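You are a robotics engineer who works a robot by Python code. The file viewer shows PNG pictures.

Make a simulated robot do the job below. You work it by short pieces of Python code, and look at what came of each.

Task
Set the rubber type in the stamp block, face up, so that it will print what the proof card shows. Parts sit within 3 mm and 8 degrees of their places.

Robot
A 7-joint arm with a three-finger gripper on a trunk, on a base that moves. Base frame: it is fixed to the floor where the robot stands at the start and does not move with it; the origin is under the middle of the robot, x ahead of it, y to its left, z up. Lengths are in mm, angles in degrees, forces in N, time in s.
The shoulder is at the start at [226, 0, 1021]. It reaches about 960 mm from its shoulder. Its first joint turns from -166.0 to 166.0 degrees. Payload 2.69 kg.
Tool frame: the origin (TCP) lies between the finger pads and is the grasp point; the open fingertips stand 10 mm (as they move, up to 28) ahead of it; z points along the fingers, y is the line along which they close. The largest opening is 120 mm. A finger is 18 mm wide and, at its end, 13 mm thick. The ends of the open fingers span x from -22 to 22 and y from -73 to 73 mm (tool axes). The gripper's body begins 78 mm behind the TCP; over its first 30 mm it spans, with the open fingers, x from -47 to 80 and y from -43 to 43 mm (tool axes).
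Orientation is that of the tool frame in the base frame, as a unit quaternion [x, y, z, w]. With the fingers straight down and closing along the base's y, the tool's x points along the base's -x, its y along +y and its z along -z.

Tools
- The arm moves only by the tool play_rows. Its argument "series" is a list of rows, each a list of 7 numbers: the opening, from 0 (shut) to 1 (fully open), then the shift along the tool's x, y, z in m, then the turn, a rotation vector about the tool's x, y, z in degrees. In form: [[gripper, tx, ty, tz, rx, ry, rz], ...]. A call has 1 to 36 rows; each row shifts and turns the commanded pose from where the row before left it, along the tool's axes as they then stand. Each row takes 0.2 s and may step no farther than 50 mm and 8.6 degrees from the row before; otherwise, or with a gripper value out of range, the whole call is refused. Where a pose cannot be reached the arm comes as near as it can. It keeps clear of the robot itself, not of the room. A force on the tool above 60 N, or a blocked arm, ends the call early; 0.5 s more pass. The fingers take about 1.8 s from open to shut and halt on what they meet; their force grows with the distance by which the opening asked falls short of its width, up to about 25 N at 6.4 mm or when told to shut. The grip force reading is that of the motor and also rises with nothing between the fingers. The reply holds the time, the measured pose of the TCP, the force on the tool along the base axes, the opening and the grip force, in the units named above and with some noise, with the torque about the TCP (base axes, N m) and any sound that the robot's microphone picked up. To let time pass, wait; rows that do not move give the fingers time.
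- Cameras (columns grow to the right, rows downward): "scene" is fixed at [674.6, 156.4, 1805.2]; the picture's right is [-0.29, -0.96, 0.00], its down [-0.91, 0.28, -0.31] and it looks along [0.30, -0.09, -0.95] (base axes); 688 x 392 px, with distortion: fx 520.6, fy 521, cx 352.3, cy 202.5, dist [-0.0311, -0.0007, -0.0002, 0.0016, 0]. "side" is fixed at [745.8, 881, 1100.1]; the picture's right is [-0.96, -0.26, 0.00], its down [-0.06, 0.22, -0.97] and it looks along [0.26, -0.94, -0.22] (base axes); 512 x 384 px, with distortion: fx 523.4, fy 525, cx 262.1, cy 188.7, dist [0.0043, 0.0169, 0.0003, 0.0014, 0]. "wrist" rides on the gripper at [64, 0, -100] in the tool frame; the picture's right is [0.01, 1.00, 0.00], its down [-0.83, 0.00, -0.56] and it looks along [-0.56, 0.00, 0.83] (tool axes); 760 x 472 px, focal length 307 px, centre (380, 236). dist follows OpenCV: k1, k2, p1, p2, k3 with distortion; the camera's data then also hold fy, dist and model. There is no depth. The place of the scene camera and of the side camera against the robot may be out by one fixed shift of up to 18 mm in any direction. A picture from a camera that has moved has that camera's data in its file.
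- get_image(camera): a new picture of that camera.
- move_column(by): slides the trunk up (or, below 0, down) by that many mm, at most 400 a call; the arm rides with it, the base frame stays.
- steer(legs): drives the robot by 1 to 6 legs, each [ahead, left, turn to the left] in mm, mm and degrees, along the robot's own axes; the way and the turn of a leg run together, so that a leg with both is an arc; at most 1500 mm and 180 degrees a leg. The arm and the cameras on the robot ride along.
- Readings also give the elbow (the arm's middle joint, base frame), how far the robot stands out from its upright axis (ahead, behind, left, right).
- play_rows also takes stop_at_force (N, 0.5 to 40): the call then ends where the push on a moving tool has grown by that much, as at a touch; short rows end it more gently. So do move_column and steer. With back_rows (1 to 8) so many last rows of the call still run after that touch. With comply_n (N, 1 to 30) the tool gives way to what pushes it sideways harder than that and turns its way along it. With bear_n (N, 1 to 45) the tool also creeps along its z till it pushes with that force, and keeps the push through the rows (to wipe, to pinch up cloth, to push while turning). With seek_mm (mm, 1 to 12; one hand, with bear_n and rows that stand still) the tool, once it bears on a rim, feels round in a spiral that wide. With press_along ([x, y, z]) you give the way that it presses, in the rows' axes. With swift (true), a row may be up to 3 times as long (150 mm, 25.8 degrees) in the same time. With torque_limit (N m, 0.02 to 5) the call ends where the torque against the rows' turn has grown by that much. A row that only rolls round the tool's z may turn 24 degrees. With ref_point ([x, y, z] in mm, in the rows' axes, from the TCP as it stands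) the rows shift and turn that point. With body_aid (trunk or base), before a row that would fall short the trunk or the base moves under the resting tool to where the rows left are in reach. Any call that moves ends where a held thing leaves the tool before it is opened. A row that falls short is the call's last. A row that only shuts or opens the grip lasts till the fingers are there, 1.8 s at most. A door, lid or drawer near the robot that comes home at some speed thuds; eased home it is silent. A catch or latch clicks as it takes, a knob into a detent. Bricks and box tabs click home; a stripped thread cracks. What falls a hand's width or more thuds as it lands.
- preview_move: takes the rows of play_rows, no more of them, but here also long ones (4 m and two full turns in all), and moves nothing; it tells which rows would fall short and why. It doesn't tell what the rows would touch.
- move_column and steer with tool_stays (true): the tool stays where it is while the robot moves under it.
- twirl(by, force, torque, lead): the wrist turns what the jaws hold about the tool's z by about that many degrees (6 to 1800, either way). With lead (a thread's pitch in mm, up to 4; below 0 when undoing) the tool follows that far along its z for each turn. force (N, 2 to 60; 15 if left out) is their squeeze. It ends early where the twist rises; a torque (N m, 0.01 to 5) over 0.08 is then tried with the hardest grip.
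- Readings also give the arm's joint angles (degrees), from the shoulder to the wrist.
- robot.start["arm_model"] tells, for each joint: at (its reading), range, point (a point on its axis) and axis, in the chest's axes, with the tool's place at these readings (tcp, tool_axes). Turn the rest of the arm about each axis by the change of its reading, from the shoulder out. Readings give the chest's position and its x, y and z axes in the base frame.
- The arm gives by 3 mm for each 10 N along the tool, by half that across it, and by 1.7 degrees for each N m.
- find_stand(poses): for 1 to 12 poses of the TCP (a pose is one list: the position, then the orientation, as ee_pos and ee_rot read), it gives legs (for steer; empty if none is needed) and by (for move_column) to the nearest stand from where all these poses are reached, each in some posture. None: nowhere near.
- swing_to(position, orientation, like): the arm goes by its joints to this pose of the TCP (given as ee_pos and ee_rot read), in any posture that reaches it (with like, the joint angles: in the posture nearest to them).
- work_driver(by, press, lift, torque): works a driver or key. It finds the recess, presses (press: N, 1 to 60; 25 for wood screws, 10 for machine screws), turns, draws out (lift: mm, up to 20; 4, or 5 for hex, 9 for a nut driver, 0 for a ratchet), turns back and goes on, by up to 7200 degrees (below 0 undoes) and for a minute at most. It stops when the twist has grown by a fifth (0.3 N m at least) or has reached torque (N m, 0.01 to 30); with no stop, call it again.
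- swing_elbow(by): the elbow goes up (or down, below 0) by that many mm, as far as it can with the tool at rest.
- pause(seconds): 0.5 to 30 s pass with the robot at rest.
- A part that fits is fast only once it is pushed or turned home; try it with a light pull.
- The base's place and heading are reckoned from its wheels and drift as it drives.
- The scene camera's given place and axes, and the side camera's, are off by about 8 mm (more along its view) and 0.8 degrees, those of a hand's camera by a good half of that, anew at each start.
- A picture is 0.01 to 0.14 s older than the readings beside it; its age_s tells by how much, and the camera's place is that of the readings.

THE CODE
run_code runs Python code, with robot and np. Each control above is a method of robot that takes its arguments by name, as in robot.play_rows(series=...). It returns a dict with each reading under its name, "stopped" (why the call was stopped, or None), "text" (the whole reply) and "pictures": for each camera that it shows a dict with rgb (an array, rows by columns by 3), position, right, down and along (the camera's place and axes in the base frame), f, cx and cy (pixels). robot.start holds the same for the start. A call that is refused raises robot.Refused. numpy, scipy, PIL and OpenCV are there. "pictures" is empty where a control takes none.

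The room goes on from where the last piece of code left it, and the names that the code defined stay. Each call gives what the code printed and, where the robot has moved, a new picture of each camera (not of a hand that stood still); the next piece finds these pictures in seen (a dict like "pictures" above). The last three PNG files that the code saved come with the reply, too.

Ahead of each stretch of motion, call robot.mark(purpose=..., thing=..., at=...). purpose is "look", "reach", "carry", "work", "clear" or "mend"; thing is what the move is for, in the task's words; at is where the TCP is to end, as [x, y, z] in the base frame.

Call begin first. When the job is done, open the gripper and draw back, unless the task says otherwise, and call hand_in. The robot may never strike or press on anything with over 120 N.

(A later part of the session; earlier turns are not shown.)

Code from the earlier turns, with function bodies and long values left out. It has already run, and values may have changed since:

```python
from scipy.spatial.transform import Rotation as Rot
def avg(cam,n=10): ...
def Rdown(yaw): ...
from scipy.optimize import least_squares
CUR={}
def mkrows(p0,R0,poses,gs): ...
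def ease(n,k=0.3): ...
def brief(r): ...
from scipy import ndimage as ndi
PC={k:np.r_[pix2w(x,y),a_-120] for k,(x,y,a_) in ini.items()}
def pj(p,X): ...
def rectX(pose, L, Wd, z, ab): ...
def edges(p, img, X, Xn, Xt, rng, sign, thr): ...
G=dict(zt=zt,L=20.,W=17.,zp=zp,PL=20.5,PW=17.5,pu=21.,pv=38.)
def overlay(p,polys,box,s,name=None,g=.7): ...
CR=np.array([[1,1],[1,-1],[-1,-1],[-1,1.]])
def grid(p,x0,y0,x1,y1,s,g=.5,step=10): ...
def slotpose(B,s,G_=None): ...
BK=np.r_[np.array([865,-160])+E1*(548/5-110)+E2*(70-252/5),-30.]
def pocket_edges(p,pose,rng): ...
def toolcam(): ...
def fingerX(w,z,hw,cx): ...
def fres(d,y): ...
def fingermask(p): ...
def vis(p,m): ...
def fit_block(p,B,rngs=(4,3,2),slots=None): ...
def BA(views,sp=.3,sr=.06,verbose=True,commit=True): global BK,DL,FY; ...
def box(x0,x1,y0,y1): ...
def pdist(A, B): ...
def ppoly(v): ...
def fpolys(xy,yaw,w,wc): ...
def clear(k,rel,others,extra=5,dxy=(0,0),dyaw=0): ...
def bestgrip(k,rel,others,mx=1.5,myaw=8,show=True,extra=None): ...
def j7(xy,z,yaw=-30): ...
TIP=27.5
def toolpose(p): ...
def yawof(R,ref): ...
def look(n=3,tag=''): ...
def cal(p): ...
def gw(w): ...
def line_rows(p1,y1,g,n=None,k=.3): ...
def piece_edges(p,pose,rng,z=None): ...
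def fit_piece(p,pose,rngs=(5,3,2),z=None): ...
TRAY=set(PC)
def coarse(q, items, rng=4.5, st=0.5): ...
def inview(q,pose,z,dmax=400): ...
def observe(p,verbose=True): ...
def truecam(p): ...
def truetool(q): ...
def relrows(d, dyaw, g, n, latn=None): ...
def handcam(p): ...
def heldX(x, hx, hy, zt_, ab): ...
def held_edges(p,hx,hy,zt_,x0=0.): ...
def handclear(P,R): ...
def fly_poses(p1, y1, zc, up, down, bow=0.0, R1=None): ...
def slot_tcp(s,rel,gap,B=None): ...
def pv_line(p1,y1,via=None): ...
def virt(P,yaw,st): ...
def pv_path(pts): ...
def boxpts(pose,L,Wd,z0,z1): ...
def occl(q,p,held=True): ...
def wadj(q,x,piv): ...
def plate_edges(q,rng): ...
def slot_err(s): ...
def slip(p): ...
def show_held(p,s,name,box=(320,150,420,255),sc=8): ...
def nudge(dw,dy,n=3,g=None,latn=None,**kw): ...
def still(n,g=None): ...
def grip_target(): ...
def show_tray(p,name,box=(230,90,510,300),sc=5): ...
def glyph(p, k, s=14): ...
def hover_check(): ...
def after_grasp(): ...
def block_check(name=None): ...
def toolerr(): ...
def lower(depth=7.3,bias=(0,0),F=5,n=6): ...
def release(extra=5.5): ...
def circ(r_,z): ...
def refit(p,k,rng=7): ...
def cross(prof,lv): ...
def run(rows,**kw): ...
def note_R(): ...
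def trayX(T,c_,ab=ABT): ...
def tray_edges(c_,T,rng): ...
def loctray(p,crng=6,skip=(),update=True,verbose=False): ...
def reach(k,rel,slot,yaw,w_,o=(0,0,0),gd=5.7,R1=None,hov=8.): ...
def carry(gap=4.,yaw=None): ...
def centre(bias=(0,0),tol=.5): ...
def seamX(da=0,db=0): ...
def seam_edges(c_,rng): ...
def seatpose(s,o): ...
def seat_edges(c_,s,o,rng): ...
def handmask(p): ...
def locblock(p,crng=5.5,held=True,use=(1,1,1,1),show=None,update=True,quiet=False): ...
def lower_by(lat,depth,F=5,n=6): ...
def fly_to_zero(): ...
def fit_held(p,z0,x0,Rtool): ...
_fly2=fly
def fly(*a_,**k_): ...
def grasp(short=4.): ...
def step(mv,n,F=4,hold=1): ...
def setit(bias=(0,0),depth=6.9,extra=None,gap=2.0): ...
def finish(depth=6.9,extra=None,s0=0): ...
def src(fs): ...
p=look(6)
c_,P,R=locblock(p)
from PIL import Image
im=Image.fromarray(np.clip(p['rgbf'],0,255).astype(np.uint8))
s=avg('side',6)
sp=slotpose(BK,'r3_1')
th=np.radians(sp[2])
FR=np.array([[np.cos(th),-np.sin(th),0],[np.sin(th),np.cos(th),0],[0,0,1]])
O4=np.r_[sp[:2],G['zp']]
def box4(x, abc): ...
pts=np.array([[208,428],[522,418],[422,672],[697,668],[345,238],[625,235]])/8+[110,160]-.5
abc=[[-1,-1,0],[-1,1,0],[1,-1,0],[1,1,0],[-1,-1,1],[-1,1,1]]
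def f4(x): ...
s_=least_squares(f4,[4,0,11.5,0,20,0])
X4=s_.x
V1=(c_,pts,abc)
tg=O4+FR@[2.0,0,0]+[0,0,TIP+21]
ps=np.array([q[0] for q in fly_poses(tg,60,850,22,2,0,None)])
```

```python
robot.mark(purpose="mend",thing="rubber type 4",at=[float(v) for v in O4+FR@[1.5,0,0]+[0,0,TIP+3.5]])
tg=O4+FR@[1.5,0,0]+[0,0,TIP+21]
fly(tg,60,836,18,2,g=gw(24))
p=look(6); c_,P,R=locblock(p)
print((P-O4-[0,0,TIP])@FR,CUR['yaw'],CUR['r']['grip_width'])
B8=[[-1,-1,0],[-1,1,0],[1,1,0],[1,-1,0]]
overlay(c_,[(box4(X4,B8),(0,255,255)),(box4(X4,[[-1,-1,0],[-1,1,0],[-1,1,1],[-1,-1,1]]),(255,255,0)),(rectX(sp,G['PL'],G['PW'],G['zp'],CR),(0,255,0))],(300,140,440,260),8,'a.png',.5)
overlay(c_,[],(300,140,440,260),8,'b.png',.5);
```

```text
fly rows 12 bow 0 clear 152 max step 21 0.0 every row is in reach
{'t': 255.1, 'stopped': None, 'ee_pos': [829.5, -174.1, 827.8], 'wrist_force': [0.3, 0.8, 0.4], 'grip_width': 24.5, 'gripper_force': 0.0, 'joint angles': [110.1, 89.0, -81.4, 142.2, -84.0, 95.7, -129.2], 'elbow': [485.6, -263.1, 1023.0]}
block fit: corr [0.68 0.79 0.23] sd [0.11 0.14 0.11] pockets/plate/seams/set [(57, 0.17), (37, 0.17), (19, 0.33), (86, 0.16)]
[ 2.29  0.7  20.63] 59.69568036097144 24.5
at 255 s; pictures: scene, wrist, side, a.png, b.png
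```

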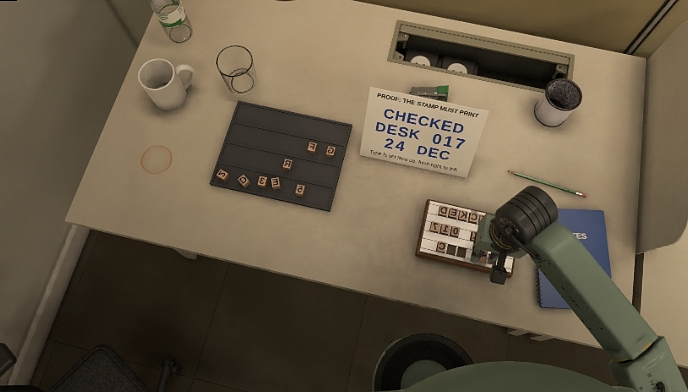

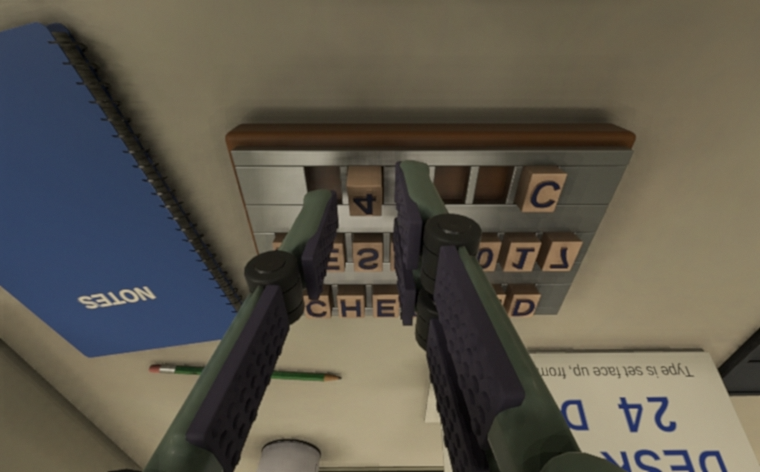

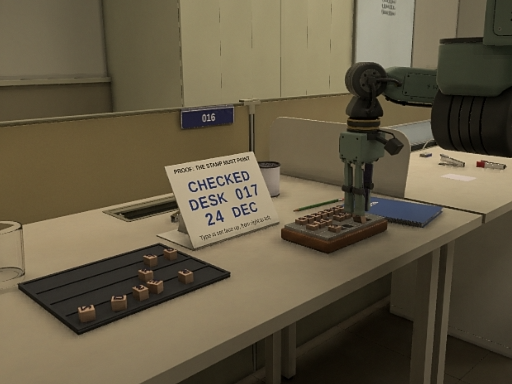

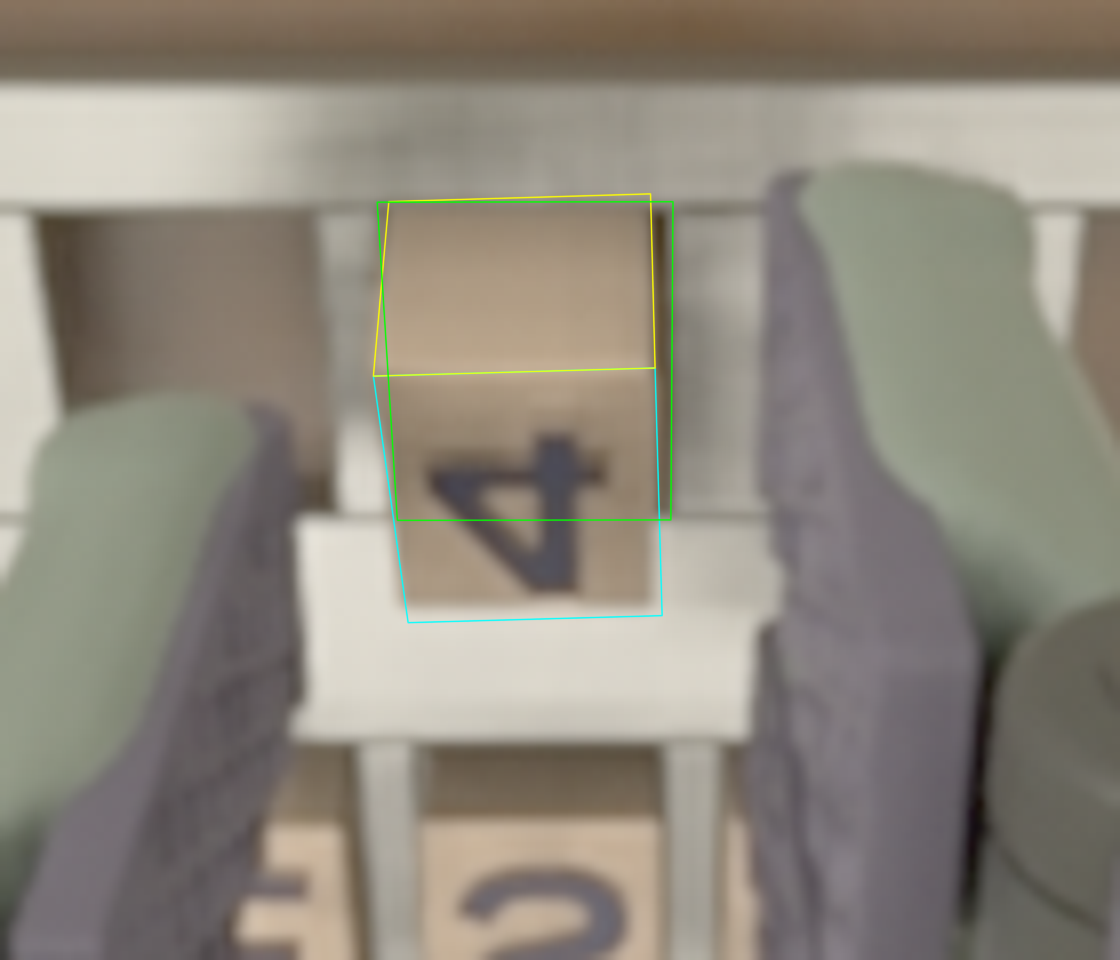

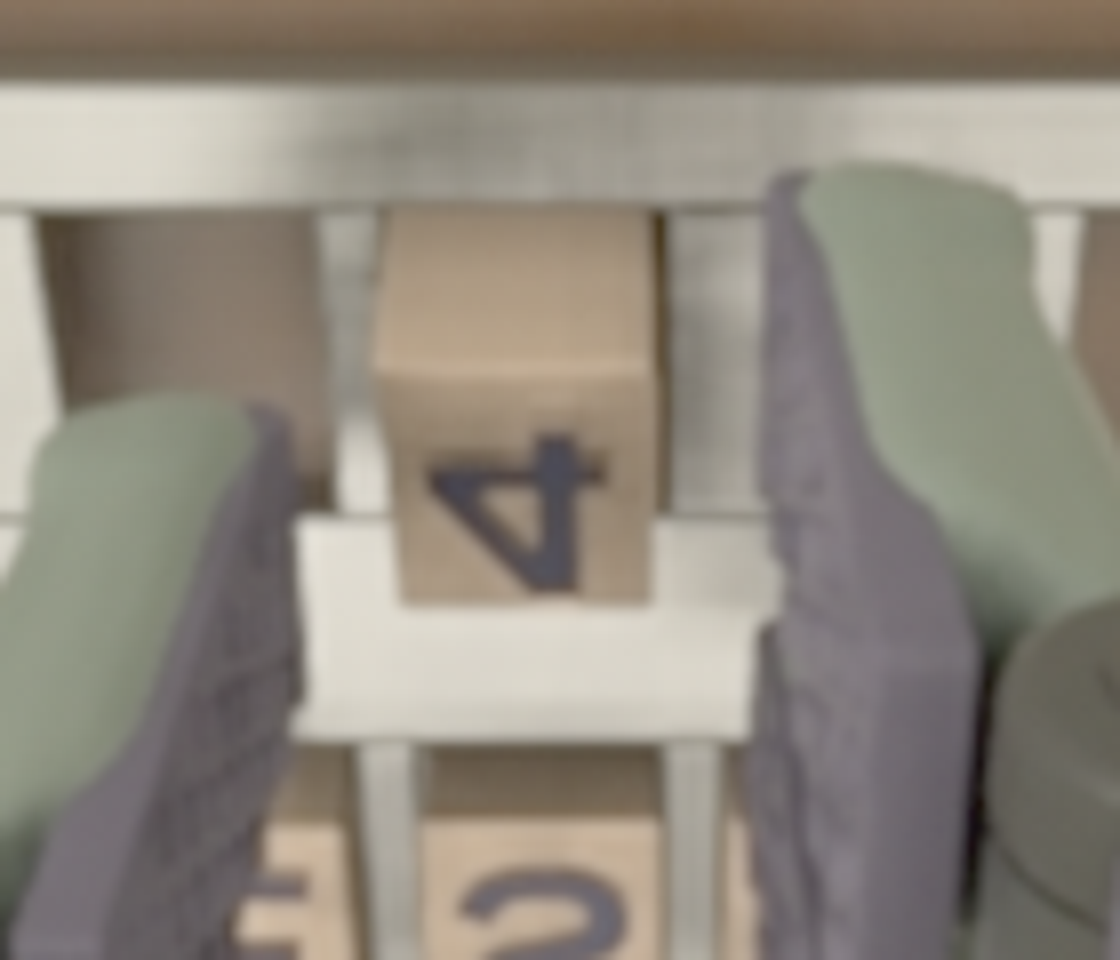

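```python
pts2=np.array([[375,372],[652,368],[402,606],[650,604]])/8+[300,140]-.5; abc2=abc[:4]
V2=(c_,pts2,abc2)
def f4(x):
    return np.r_[(pj(V1[0],box4(x,abc[:4]))-pts[:4]).ravel(),(pj(V2[0],box4(x,abc2))-pts2).ravel()]
s_=least_squares(f4,X4); X4=s_.x; print(X4,s_.fun)
print((box4(X4,[[-1,0,0],[1,0,0],[-1,0,1],[1,0,1]])-O4)@FR)
# edge-based refinement: silhouette edges in both views
t=np.linspace(-.75,.75,9); o=np.ones(9); tv=np.linspace(.1,.6,9)
def ED(name):
    return {'farTop':(np.c_[o,t,0*o],[.1,0,0],[0,.1,0]),'nearTop':(np.c_[-o,t,0*o],[-.1,0,0],[0,.1,0]),'rTop':(np.c_[t,-o,0*o],[0,-.1,0],[.1,0,0]),'lTop':(np.c_[t,o,0*o],[0,.1,0],[.1,0,0]),
      'rNear':(np.c_[-o,-o,tv],[0,-.1,0],[0,0,.1]),'lNear':(np.c_[-o,o,tv],[0,.1,0],[0,0,.1]),'lFar':(np.c_[o,o,tv*.8],[.1,0,0],[0,0,.1])}[name]
def chroma(c): f=c['rgbf']; return ndi.gaussian_filter(255*(f[...,0]-f[...,2])/(f.sum(2)+10),.5)
def lum(c): return ndi.gaussian_filter(c['rgbf'][...,0],.4)
USE=[(V1[0],'farTop',lum,-1),(V1[0],'nearTop',lum,-1),(V1[0],'lTop',lum,-1),(V1[0],'rTop',lum,-1),(V1[0],'rNear',lum,-1),(V1[0],'lNear',lum,-1),(V1[0],'lFar',lum,1),
     (V2[0],'farTop',lum,1),(V2[0],'nearTop',lum,1),(V2[0],'rTop',chroma,-1),(V2[0],'lTop',chroma,-1),(V2[0],'rNear',chroma,-1),(V2[0],'lNear',lum,-1)]
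x=X4.copy()
for it in range(3):
    ob=[]
    for c,nm,F_,sg in USE:
        a,dn,dt=ED(nm); m,n,ok,*_=edges(c,F_(c),box4(x,a),box4(x,a+dn),box4(x,a+dt),2.5,sg,.8); ob.append((c,a,m,n,ok))
    g=lambda x:[np.sum((pj(c,box4(x,a))-m)*n,1)[ok] for c,a,m,n,ok in ob]
    s_=least_squares(lambda x:np.concatenate(g(x)),x,loss='soft_l1',f_scale=.4); x=s_.x
print(x,[(u[1],len(r),round(float(r.mean()),2) if len(r) else None) for u,r in zip(USE,g(x))])
print((box4(x,[[-1,0,0],[1,0,0],[-1,0,1],[1,0,1]])-O4)@FR); X4e=x
pol=lambda x:[(box4(x,B8),(0,255,255)),(box4(x,[[-1,-1,0],[-1,1,0],[-1,1,1],[-1,-1,1]]),(255,255,0)),(box4(x,[[-1,1,0],[1,1,0],[1,1,1],[-1,1,1]]),(255,0,255)),(rectX(sp,G['PL'],G['PW'],G['zp'],CR),(0,255,0))]
a1=overlay(V1[0],pol(x),(125,175,215,255),8,None,.5); a2=overlay(V2[0],pol(x),(320,150,410,230),8,None,.5); Image.fromarray(np.hstack([a1,a2])).save('a.png')
```

```text
[ 3.13 -0.28 11.03 -0.95 16.64  0.23] [-0.1  -0.18 -0.01  0.47 -0.19 -0.41  0.44 -0.5  -0.32 -0.23  0.17 -0.23 -0.29  0.7   0.32  0.46]
[[ -6.32  -0.3   13.85]
 [ 12.59  -0.27   8.2 ]
 [-10.9   -0.57  -1.47]
 [  8.    -0.54  -7.13]]
[ 3.33 -0.3  11.06 -1.74 17.26 -0.68] [('farTop', 9, -0.47), ('nearTop', 9, -0.77), ('lTop', 9, 0.19), ('rTop', 9, -0.03), ('rNear', 9, 0.16), ('lNear', 9, -0.2), ('lFar', 9, 0.23), ('farTop', 9, 0.67), ('nearTop', 9, 0.61), ('rTop', 9, 0.75), ('lTop', 9, -1.1), ('rNear', 9, -0.91), ('lNear', 9, 0.04)]
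[[ -6.09  -0.14  13.98]
 [ 12.75  -0.46   8.13]
 [-10.84  -0.59  -1.29]
 [  8.    -0.91  -7.14]]
at 255 s; pictures: a.png
```

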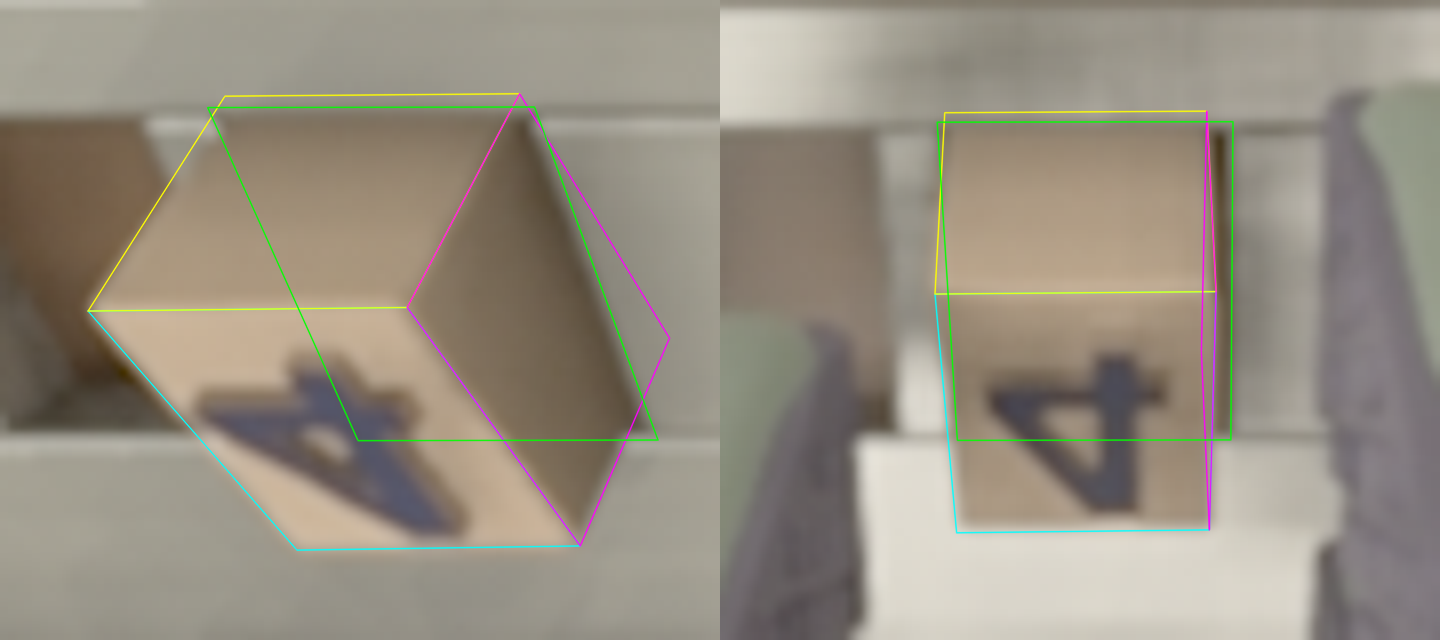

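```python
AX=FR[:,1]; YW=sp[2]+90
def tiltR(a): return Rot.from_rotvec(AX*np.radians(a)).as_matrix()
def tipstate():
    P,R=CUR['p'],CUR['R']; tip=(P+R@[0,0,TIP]-O4)@FR; zt=-(R[:,2]@FR); return np.round(tip,2),round(float(np.degrees(np.arctan2(zt[0],zt[2]))),2),round(float(np.degrees(np.arctan2(zt[1],zt[2]))),2)
print(tipstate())
R0=CUR['R']; tip0=CUR['p']+R0@[0,0,TIP]; tip1=O4+FR@[0.6,-0.35,6.3]; R1=tiltR(11)@Rdown(YW)
rv=Rot.from_matrix(R1@R0.T).as_rotvec(); n=6; sl=np.r_[ease(4,.3),1,1]; sz=ease(n,.35)
poses=[]
for a_,b_ in zip(sl,sz):
    Rr=Rot.from_rotvec(rv*a_).as_matrix()@R0; tp=tip0+(tip1-tip0)*[a_,a_,b_]; poses.append((tp-Rr@[0,0,TIP],Rr))
rows=mkrows(CUR['p'],R0,poses,[CUR['g']]*n)+still(2)
print(np.round(rows,4)); pv=robot.preview_move(series=rows)['text']; print(pv,[round(handclear(*q)) for q in poses])
assert pv.startswith('every row')
r=run(rows,stop_at_force=4); print(brief(r))
p=look(6); c_,P,R=locblock(p); print(tipstate())
overlay(c_,pol(X4),(300,140,440,260),8,'a.png',.5);
```

```text
(array([ 2.37,  0.72, 20.63]), -0.18, -0.06)
[[ 0.2  -0.   -0.    0.    0.02  2.12 -0.04]
 [ 0.2  -0.   -0.    0.    0.02  3.47 -0.07]
 [ 0.2  -0.   -0.    0.    0.02  3.47 -0.07]
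 [ 0.2  -0.   -0.    0.    0.02  2.12 -0.04]
 [ 0.2  -0.    0.    0.    0.    0.    0.  ]
 [ 0.2  -0.    0.    0.    0.    0.    0.  ]
 [ 0.2   0.    0.    0.    0.    0.    0.  ]
 [ 0.2   0.    0.    0.    0.    0.    0.  ]]
every row is in reach [153, 153, 154, 152, 151, 150]
{'t': 256.9, 'stopped': None, 'ee_pos': [832.6, -177.3, 813.9], 'wrist_force': [-0.7, -0.3, -0.3], 'grip_width': 24.5, 'gripper_force': 0.0, 'joint angles': [103.9, 94.3, -87.1, 134.2, -76.5, 96.2, -131.3], 'elbow': [517.2, -280.2, 1048.0]}
block fit: corr [-0.32 -0.3  -0.07] sd [0.09 0.12 0.12] pockets/plate/seams/set [(36, 0.27), (30, 0.28), (19, 0.39), (103, 0.15)]
(array([-0.04, -0.52,  6.24]), 11.14, -0.09)
at 257 s; pictures: scene, wrist, side, a.png
```

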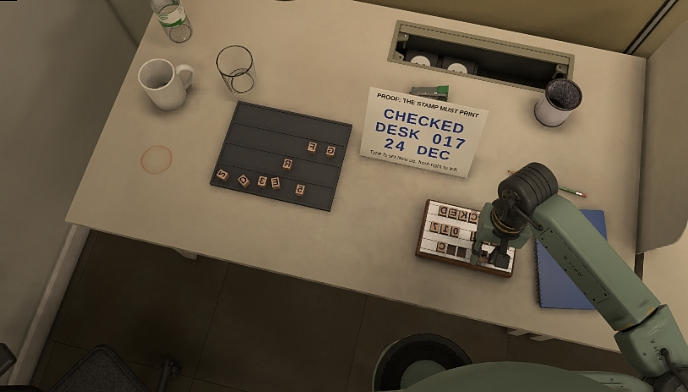

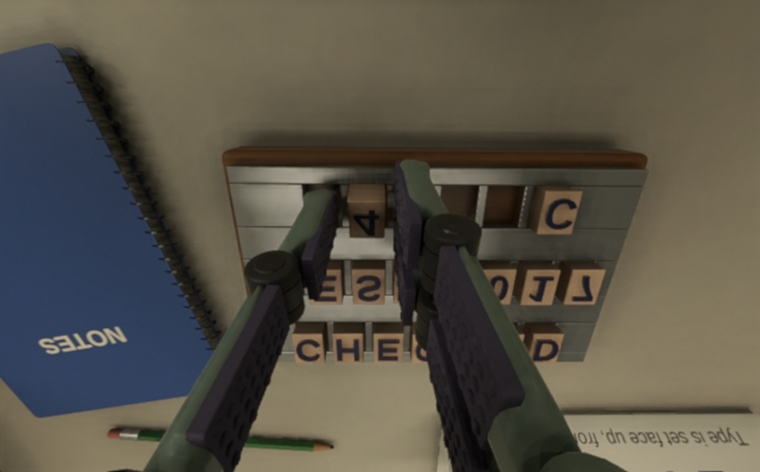

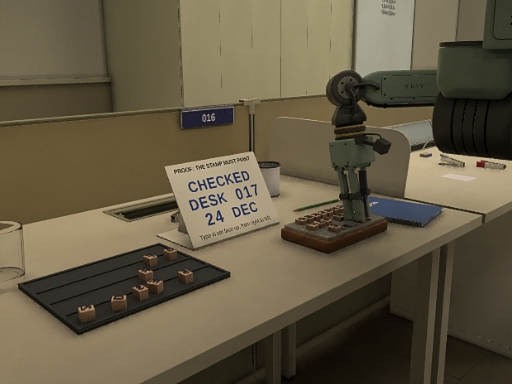

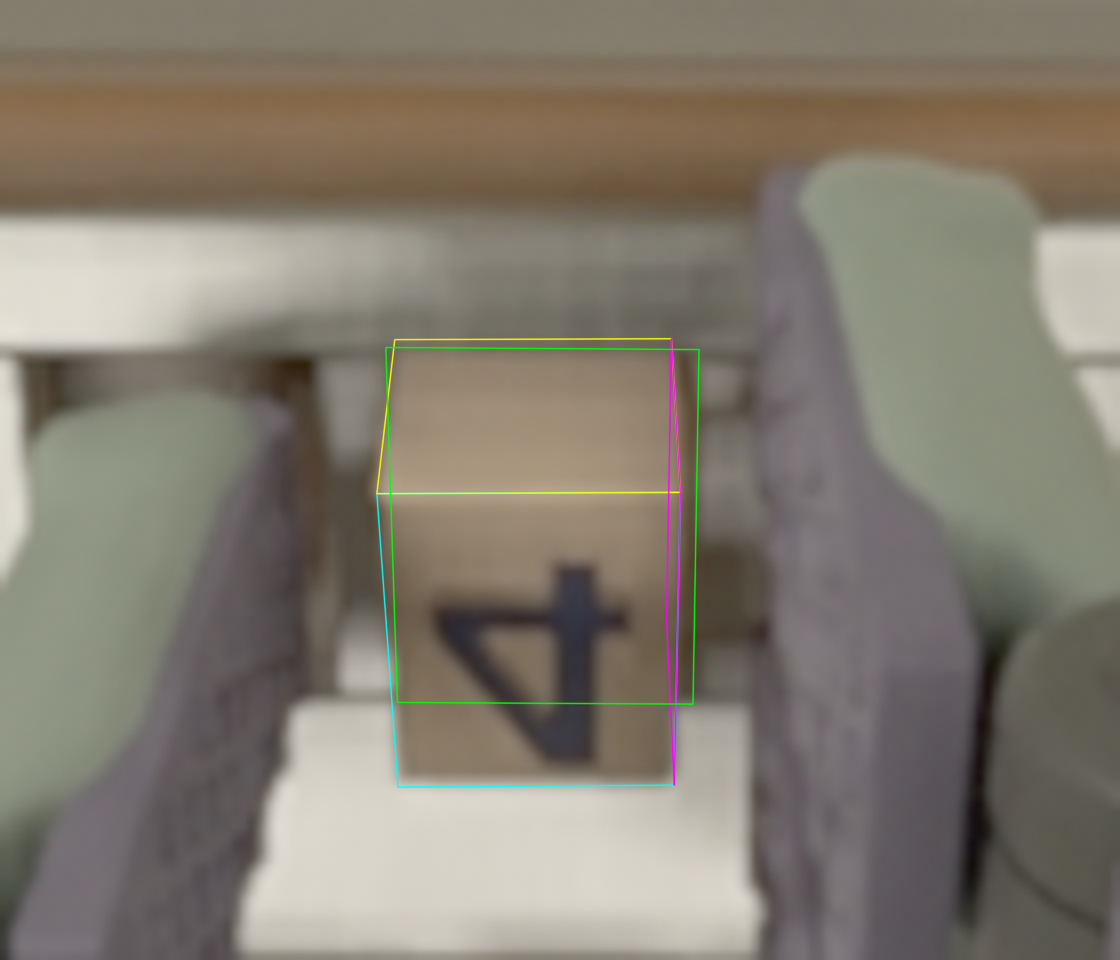

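```python
r=run(still(2,gw(12)),stop_at_force=6); print(brief(r))
p=look(6); c_,P,R=locblock(p); print(tipstate())
overlay(c_,pol(X4),(300,140,440,260),8,'a.png',.5);
G4=dict(P=P.copy(),R=R.copy(),p=p)
```

```text
{'t': 258.1, 'stopped': None, 'ee_pos': [832.6, -177.3, 813.9], 'wrist_force': [-1.0, -0.8, -1.2], 'grip_width': 16.1, 'gripper_force': 11.9, 'joint angles': [103.9, 94.3, -87.1, 134.3, -76.5, 96.2, -131.3], 'elbow': [517.2, -280.2, 1048.0]}
block fit: corr [-0.41 -0.24 -0.09] sd [0.08 0.11 0.11] pockets/plate/seams/set [(49, 0.22), (32, 0.28), (21, 0.36), (82, 0.11)]
(array([-0.04, -0.45,  6.22]), 11.09, -0.09)
at 258 s; pictures: scene, wrist, side, a.png
```

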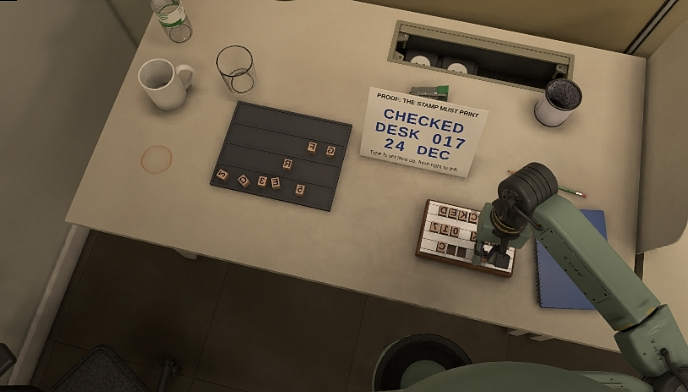

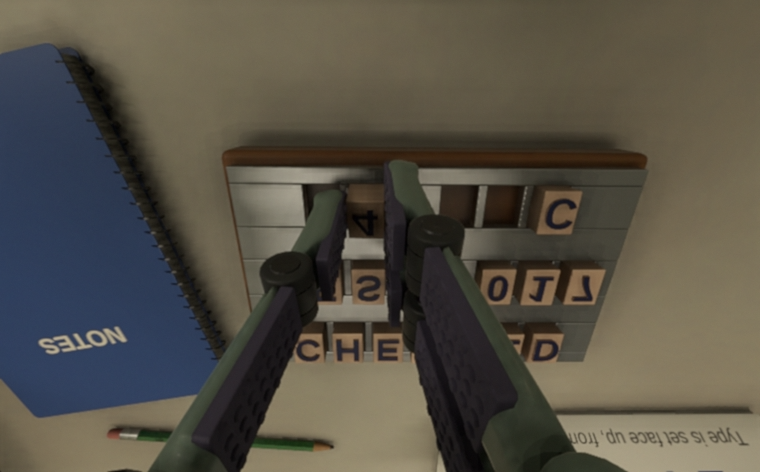

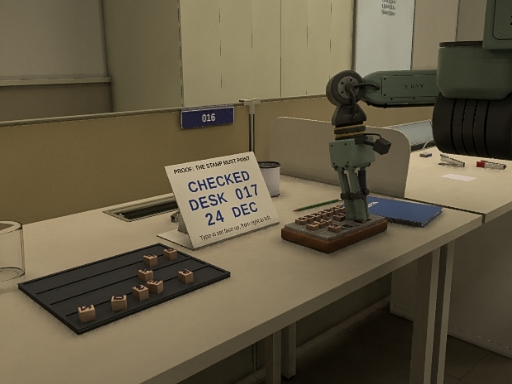

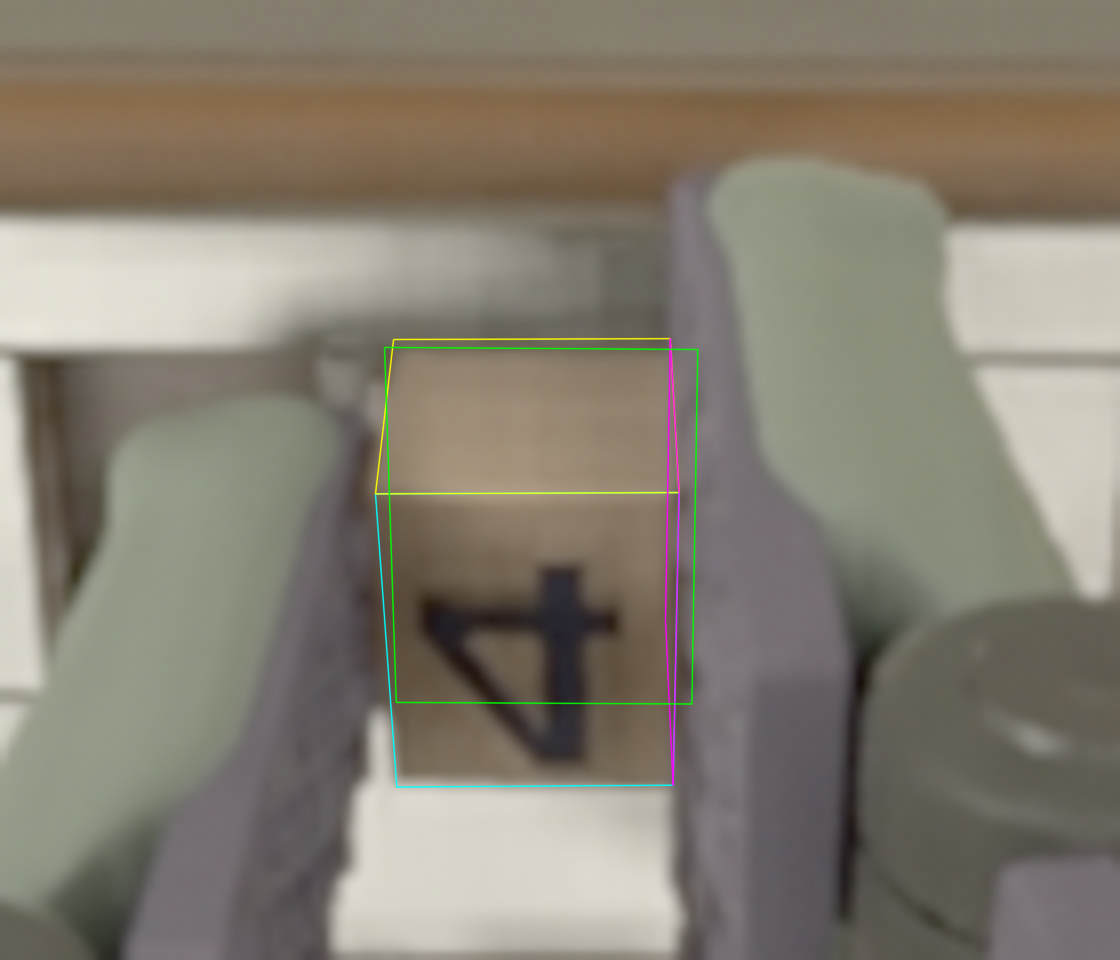

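```python
piv=O4+FR@[-10.75,0,-1.4]; P0,R0=CUR['p'].copy(),CUR['R'].copy()
ths=[15.3,12,8,4,1.2,0]; far=[.05,.2,.35,.45,.55,.55]; lf=[.2,.5,.7,.7,.7,.7]; dn=[0,0.1,.4,1.0,1.7,2.0]
poses=[]
for a_,f_,l_,d_ in zip(ths,far,lf,dn):
    T=tiltR(a_-16.8); poses.append((piv+FR@[f_,l_,-d_]+T@(P0-piv),T@R0))
rows=mkrows(P0,R0,poses,[CUR['g']]*len(poses))+still(2)
pv=robot.preview_move(series=rows)['text']; print(pv)
print([np.round([((q[0]+q[1]@[sx,0,TIP]-O4)@FR)[2] for sx in(-22,22)],1) for q in poses])
assert pv.startswith('every row')
r=run(rows,stop_at_force=5); print(brief(r))
p=look(6); c_,P,R=locblock(p); print(tipstate())
def carried(x,P,R):
    Rm=FR@Rot.from_rotvec(np.radians(x[3:6])).as_matrix(); c=O4+FR@x[:3]; T=R@G4['R'].T
    return np.r_[(P+T@(c-G4['P'])-O4)@FR,np.degrees(Rot.from_matrix(FR.T@T@Rm).as_rotvec())]
X4g=X4+[0,-.5,0,.95,.2,0]; xn=carried(X4g,P,R); print(xn)
overlay(c_,pol(xn),(300,140,440,260),8,'a.png',.5);
```

```text
every row is in reach
[array([ 2.8, 10.2]), array([4.6, 9.4]), array([6.5, 8.2]), array([8.1, 6.7]), array([8.9, 5.4]), array([9.2, 4.8])]
{'t': 259.9, 'stopped': None, 'ee_pos': [824.2, -173.2, 815.5], 'wrist_force': [-0.2, 3.1, -1.1], 'grip_width': 16.1, 'gripper_force': 11.8, 'joint angles': [115.3, 91.4, -83.6, 146.6, -87.8, 88.5, -130.6], 'elbow': [451.4, -251.4, 1033.7]}
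block fit: corr [ 0.51 -0.32 -0.43] sd [0.1  0.13 0.14] pockets/plate/seams/set [(50, 0.17), (27, 0.27), (15, 0.29), (70, 0.12)]
(array([-1.33, -0.56,  8.11]), -5.38, -0.32)
[ 0.34 -0.92 13.62  0.21  0.37  0.12]
at 260 s; pictures: scene, wrist, side, a.png
```

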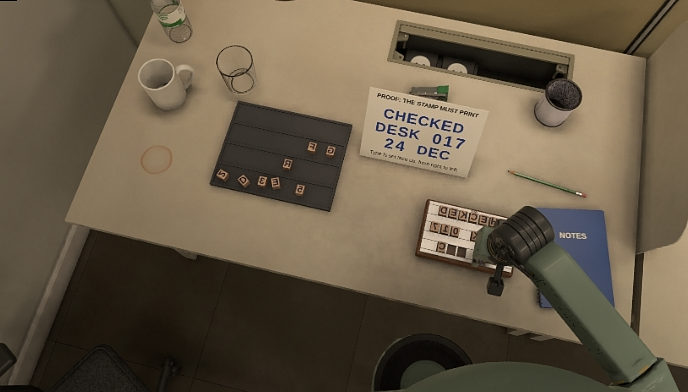

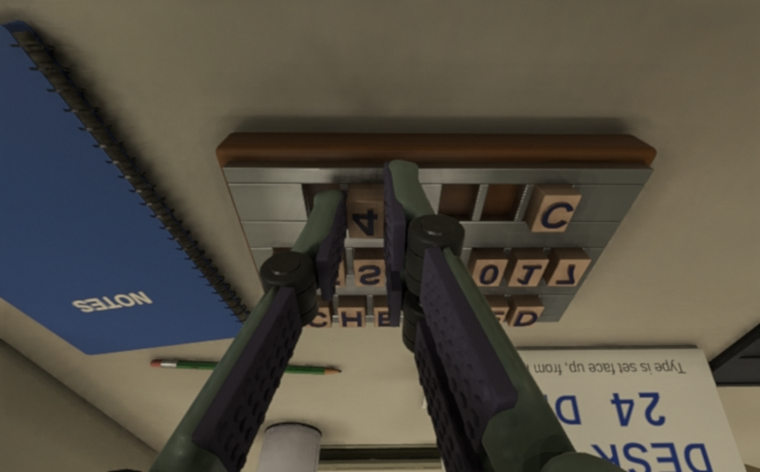

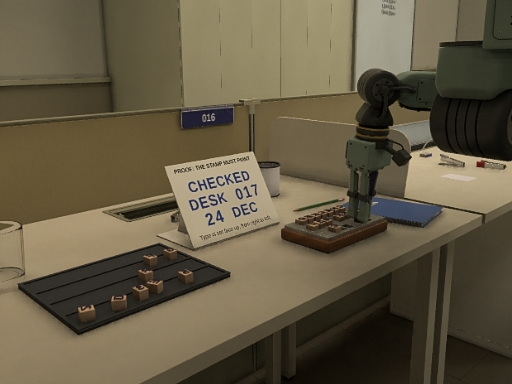

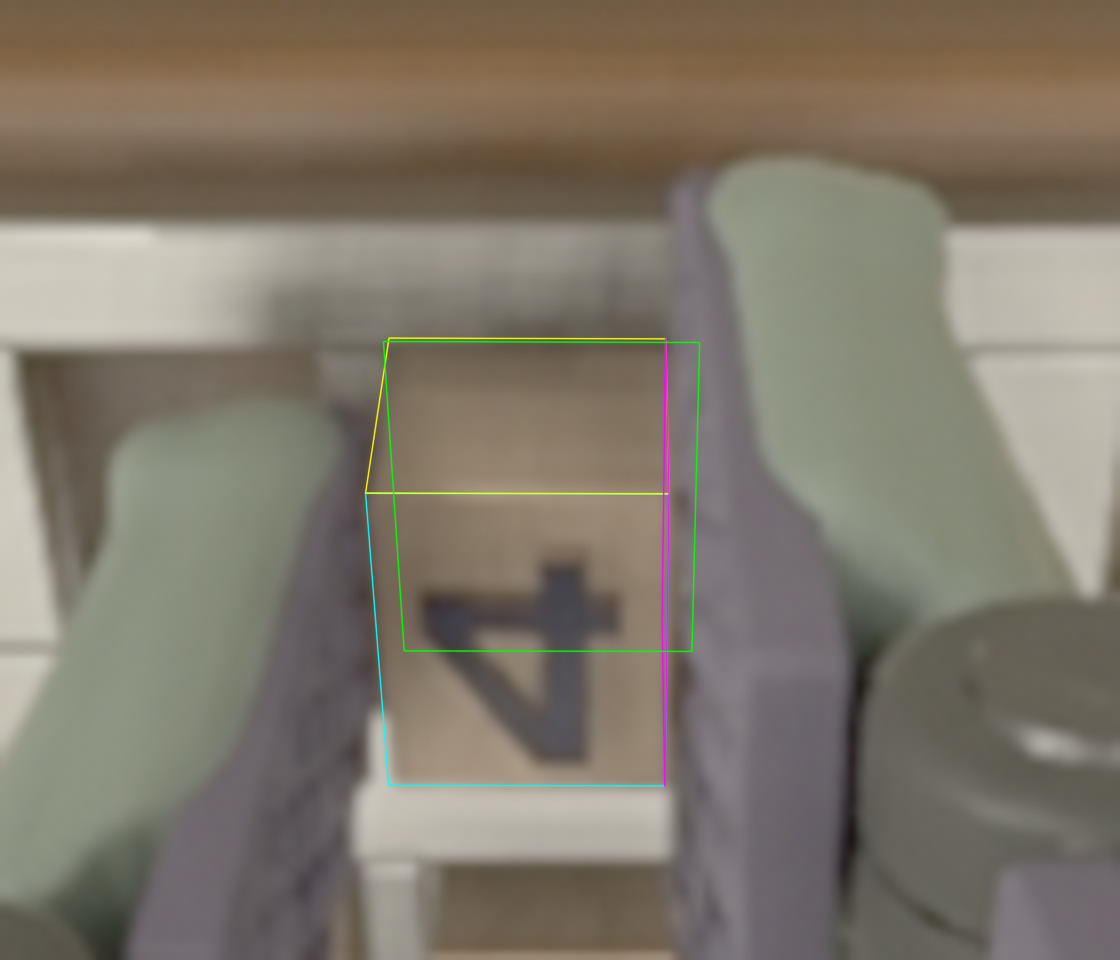

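```python
mv=FR@[-.3,.65,-4.3]
rows=relrows(CUR['R'].T@mv,0,CUR['g'],3,1)+still(2)
pv=robot.preview_move(series=rows)['text']; print(pv); assert pv.startswith('every row')
r=run(rows,stop_at_force=5); print(brief(r))
p=look(6); c_,P,R=locblock(p); print(tipstate()); xn=carried(X4g,P,R); print(xn)
overlay(c_,pol(xn),(300,140,440,260),8,'a.png',.5);
```

```text
every row is in reach
{'t': 261.1, 'stopped': None, 'ee_pos': [823.5, -171.9, 813.1], 'wrist_force': [0.3, 2.7, 2.5], 'grip_width': 16.1, 'gripper_force': 11.9, 'joint angles': [115.3, 91.2, -84.3, 146.7, -88.6, 88.2, -130.5], 'elbow': [452.3, -247.2, 1028.7]}
block fit: corr [ 0.04  0.63 -0.82] sd [0.18 0.12 0.29] pockets/plate/seams/set [(41, 0.21), (22, 0.21), (10, 0.37), (78, 0.13)]
(array([-0.99, -0.36,  4.11]), -5.49, -0.43)
[ 0.67 -0.73  9.62  0.31  0.26  0.21]
at 261 s; pictures: scene, wrist, side, a.png
```

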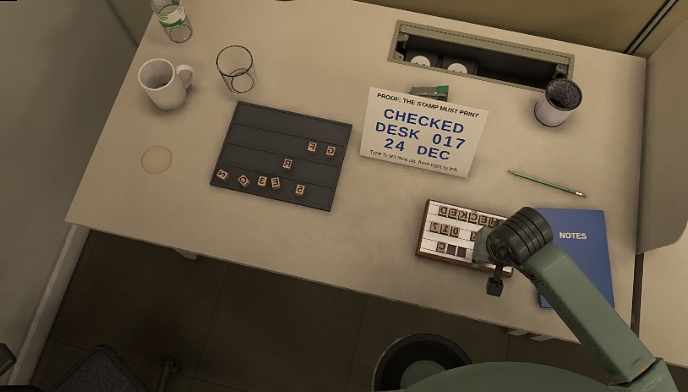

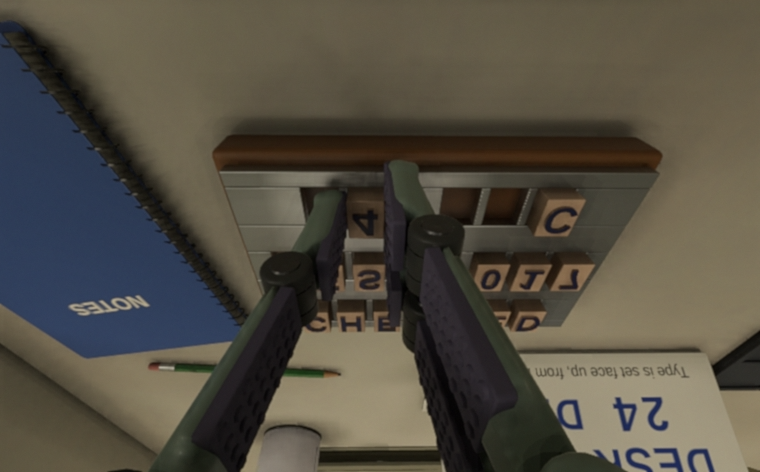

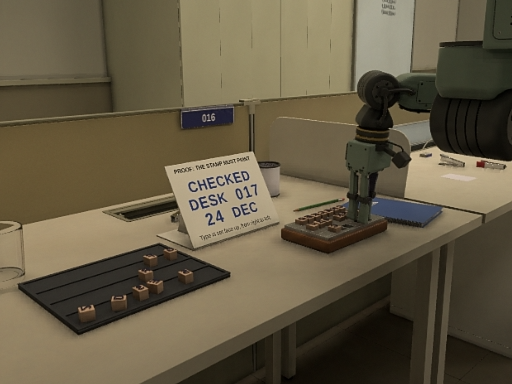

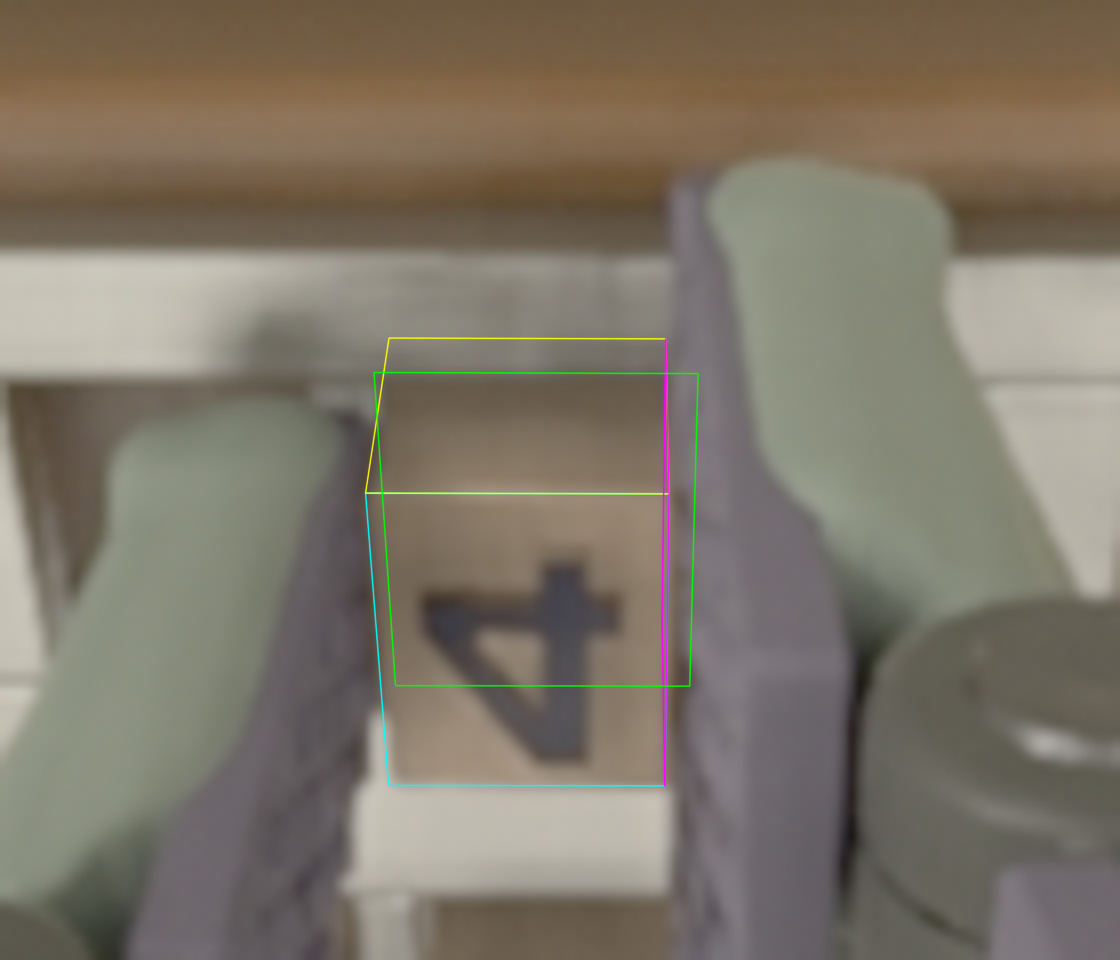

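```python
robot.mark(purpose="clear",thing="rubber type 4",at=[float(v) for v in CUR['p']+[0,0,14]])
r=run(still(1,gw(21.5))); print(brief(r))
p=look(6); c_,P,R=locblock(p); print(tipstate(),p['seat'])
overlay(c_,pol(np.array([0,0,8.7,0,0,0.]))[:2]+pol(X4)[3:],(300,140,440,260),8,'a.png',.5);
print({k:np.round(PC[k],1) for k in TRAY}); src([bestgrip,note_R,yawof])
```

```text
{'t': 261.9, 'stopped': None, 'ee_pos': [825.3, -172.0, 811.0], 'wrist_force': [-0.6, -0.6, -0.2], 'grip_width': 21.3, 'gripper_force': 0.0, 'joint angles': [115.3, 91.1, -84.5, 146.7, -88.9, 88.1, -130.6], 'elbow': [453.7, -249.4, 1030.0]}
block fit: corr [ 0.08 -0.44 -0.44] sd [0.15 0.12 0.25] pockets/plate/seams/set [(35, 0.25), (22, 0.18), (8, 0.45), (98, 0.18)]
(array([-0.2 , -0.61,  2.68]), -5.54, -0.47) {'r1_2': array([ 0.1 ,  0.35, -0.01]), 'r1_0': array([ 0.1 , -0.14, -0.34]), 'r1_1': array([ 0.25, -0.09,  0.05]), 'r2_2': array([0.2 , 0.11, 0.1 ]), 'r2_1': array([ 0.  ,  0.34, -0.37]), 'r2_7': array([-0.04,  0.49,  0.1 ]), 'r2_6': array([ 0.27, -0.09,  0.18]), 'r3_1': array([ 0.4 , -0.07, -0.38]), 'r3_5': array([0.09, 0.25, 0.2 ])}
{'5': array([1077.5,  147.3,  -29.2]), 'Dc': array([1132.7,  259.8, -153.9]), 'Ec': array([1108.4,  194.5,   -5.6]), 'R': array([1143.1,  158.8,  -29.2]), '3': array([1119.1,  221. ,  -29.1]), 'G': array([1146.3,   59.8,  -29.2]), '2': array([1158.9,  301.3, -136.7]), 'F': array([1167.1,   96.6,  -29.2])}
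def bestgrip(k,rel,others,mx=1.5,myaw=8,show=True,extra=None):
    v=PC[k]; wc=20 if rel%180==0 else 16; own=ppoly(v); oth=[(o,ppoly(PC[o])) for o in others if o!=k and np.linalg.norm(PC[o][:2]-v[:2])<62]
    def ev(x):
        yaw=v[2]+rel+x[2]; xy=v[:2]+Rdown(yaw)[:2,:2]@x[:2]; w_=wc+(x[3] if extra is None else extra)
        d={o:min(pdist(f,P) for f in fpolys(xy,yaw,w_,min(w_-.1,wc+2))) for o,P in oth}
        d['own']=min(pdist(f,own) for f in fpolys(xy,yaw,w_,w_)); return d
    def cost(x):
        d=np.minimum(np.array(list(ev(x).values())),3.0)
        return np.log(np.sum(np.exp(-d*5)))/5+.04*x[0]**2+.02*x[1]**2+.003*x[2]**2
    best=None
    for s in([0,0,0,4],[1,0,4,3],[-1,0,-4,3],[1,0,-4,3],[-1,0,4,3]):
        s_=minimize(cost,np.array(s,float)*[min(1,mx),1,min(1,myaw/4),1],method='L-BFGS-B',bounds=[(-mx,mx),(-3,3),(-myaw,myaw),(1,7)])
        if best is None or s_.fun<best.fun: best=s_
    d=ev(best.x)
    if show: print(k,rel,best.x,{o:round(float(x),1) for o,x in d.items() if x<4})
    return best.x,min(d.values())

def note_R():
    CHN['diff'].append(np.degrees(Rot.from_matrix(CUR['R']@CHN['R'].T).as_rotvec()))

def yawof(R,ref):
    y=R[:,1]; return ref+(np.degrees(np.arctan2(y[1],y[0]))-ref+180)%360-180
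at 262 s; pictures: scene, wrist, side, a.png
```

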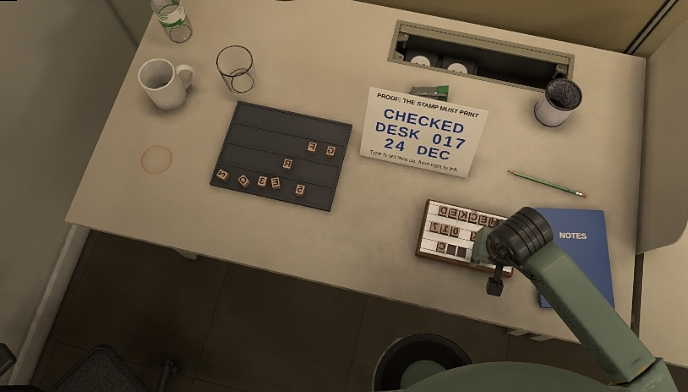

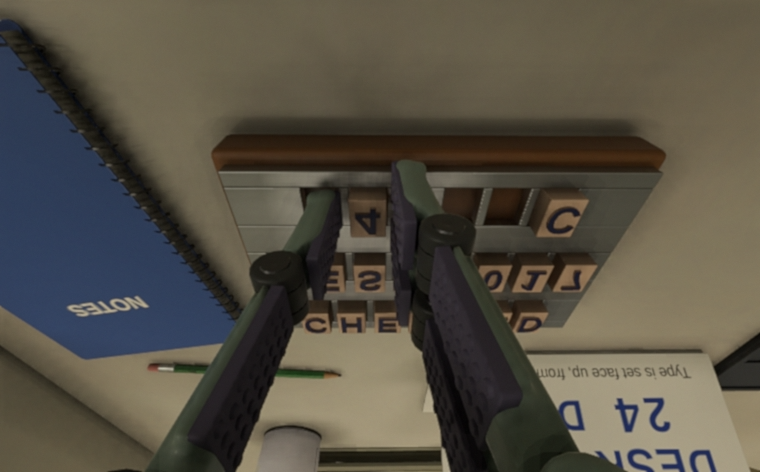

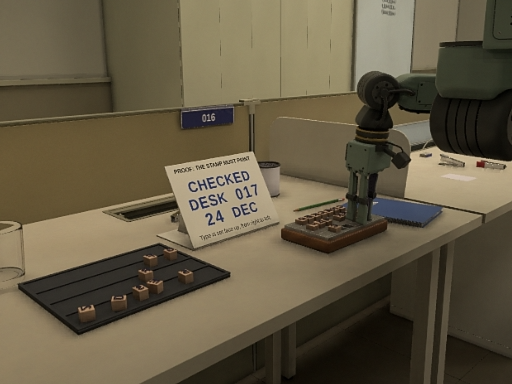

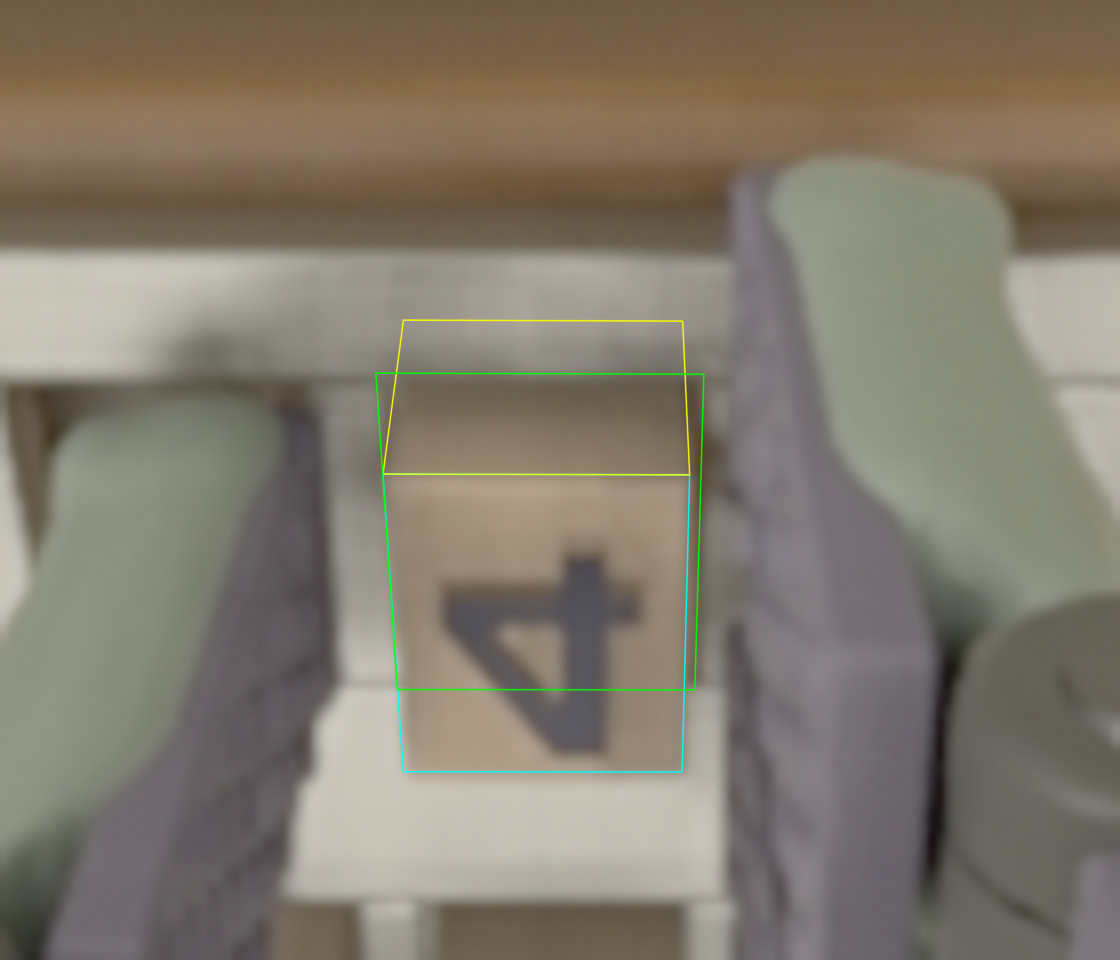

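```python
p=reach('Dc',180,'r3_3',26,26,gd=5.2)
```

```text
fly rows 24 bow 0 clear 128 max step 39 2.6 would fall short: row 5, 6 (row 5: joint 4 at its end (1 is at the shoulder); short by 28.0 mm and 2.0 degrees; another posture of the arm reaches the last pose; with body_aid the robot looks for a place from which the rows are in reach)
Traceback (most recent call last):
  File "code89", line 1, in <module>
    p=reach('Dc',180,'r3_3',26,26,gd=5.2)
  File "code47", line 6, in reach
    fly(t_+[0,0,gd+hov]+LAND['tray'],yw,845,14,10,g=gw(w_),settle=3); return hover_check()
    ~~~^^^^^^^^^^^^^^^^^^^^^^^^^^^^^^^^^^^^^^^^^^^^^^^^^^^^^^^^^^^^^
  File "code72", line 6, in fly
    assert cl.min()>=k_.get('least',12) and robot.preview_move(series=rows)['text'].startswith('every row'),'path'
           ^^^^^^^^^^^^^^^^^^^^^^^^^^^^^^^^^^^^^^^^^^^^^^^^^^^^^^^^^^^^^^^^^^^^^^^^^^^^^^^^^^^^^^^^^^^^^^^^
AssertionError: path
at 262 s; pictures: scene, wrist, side
```

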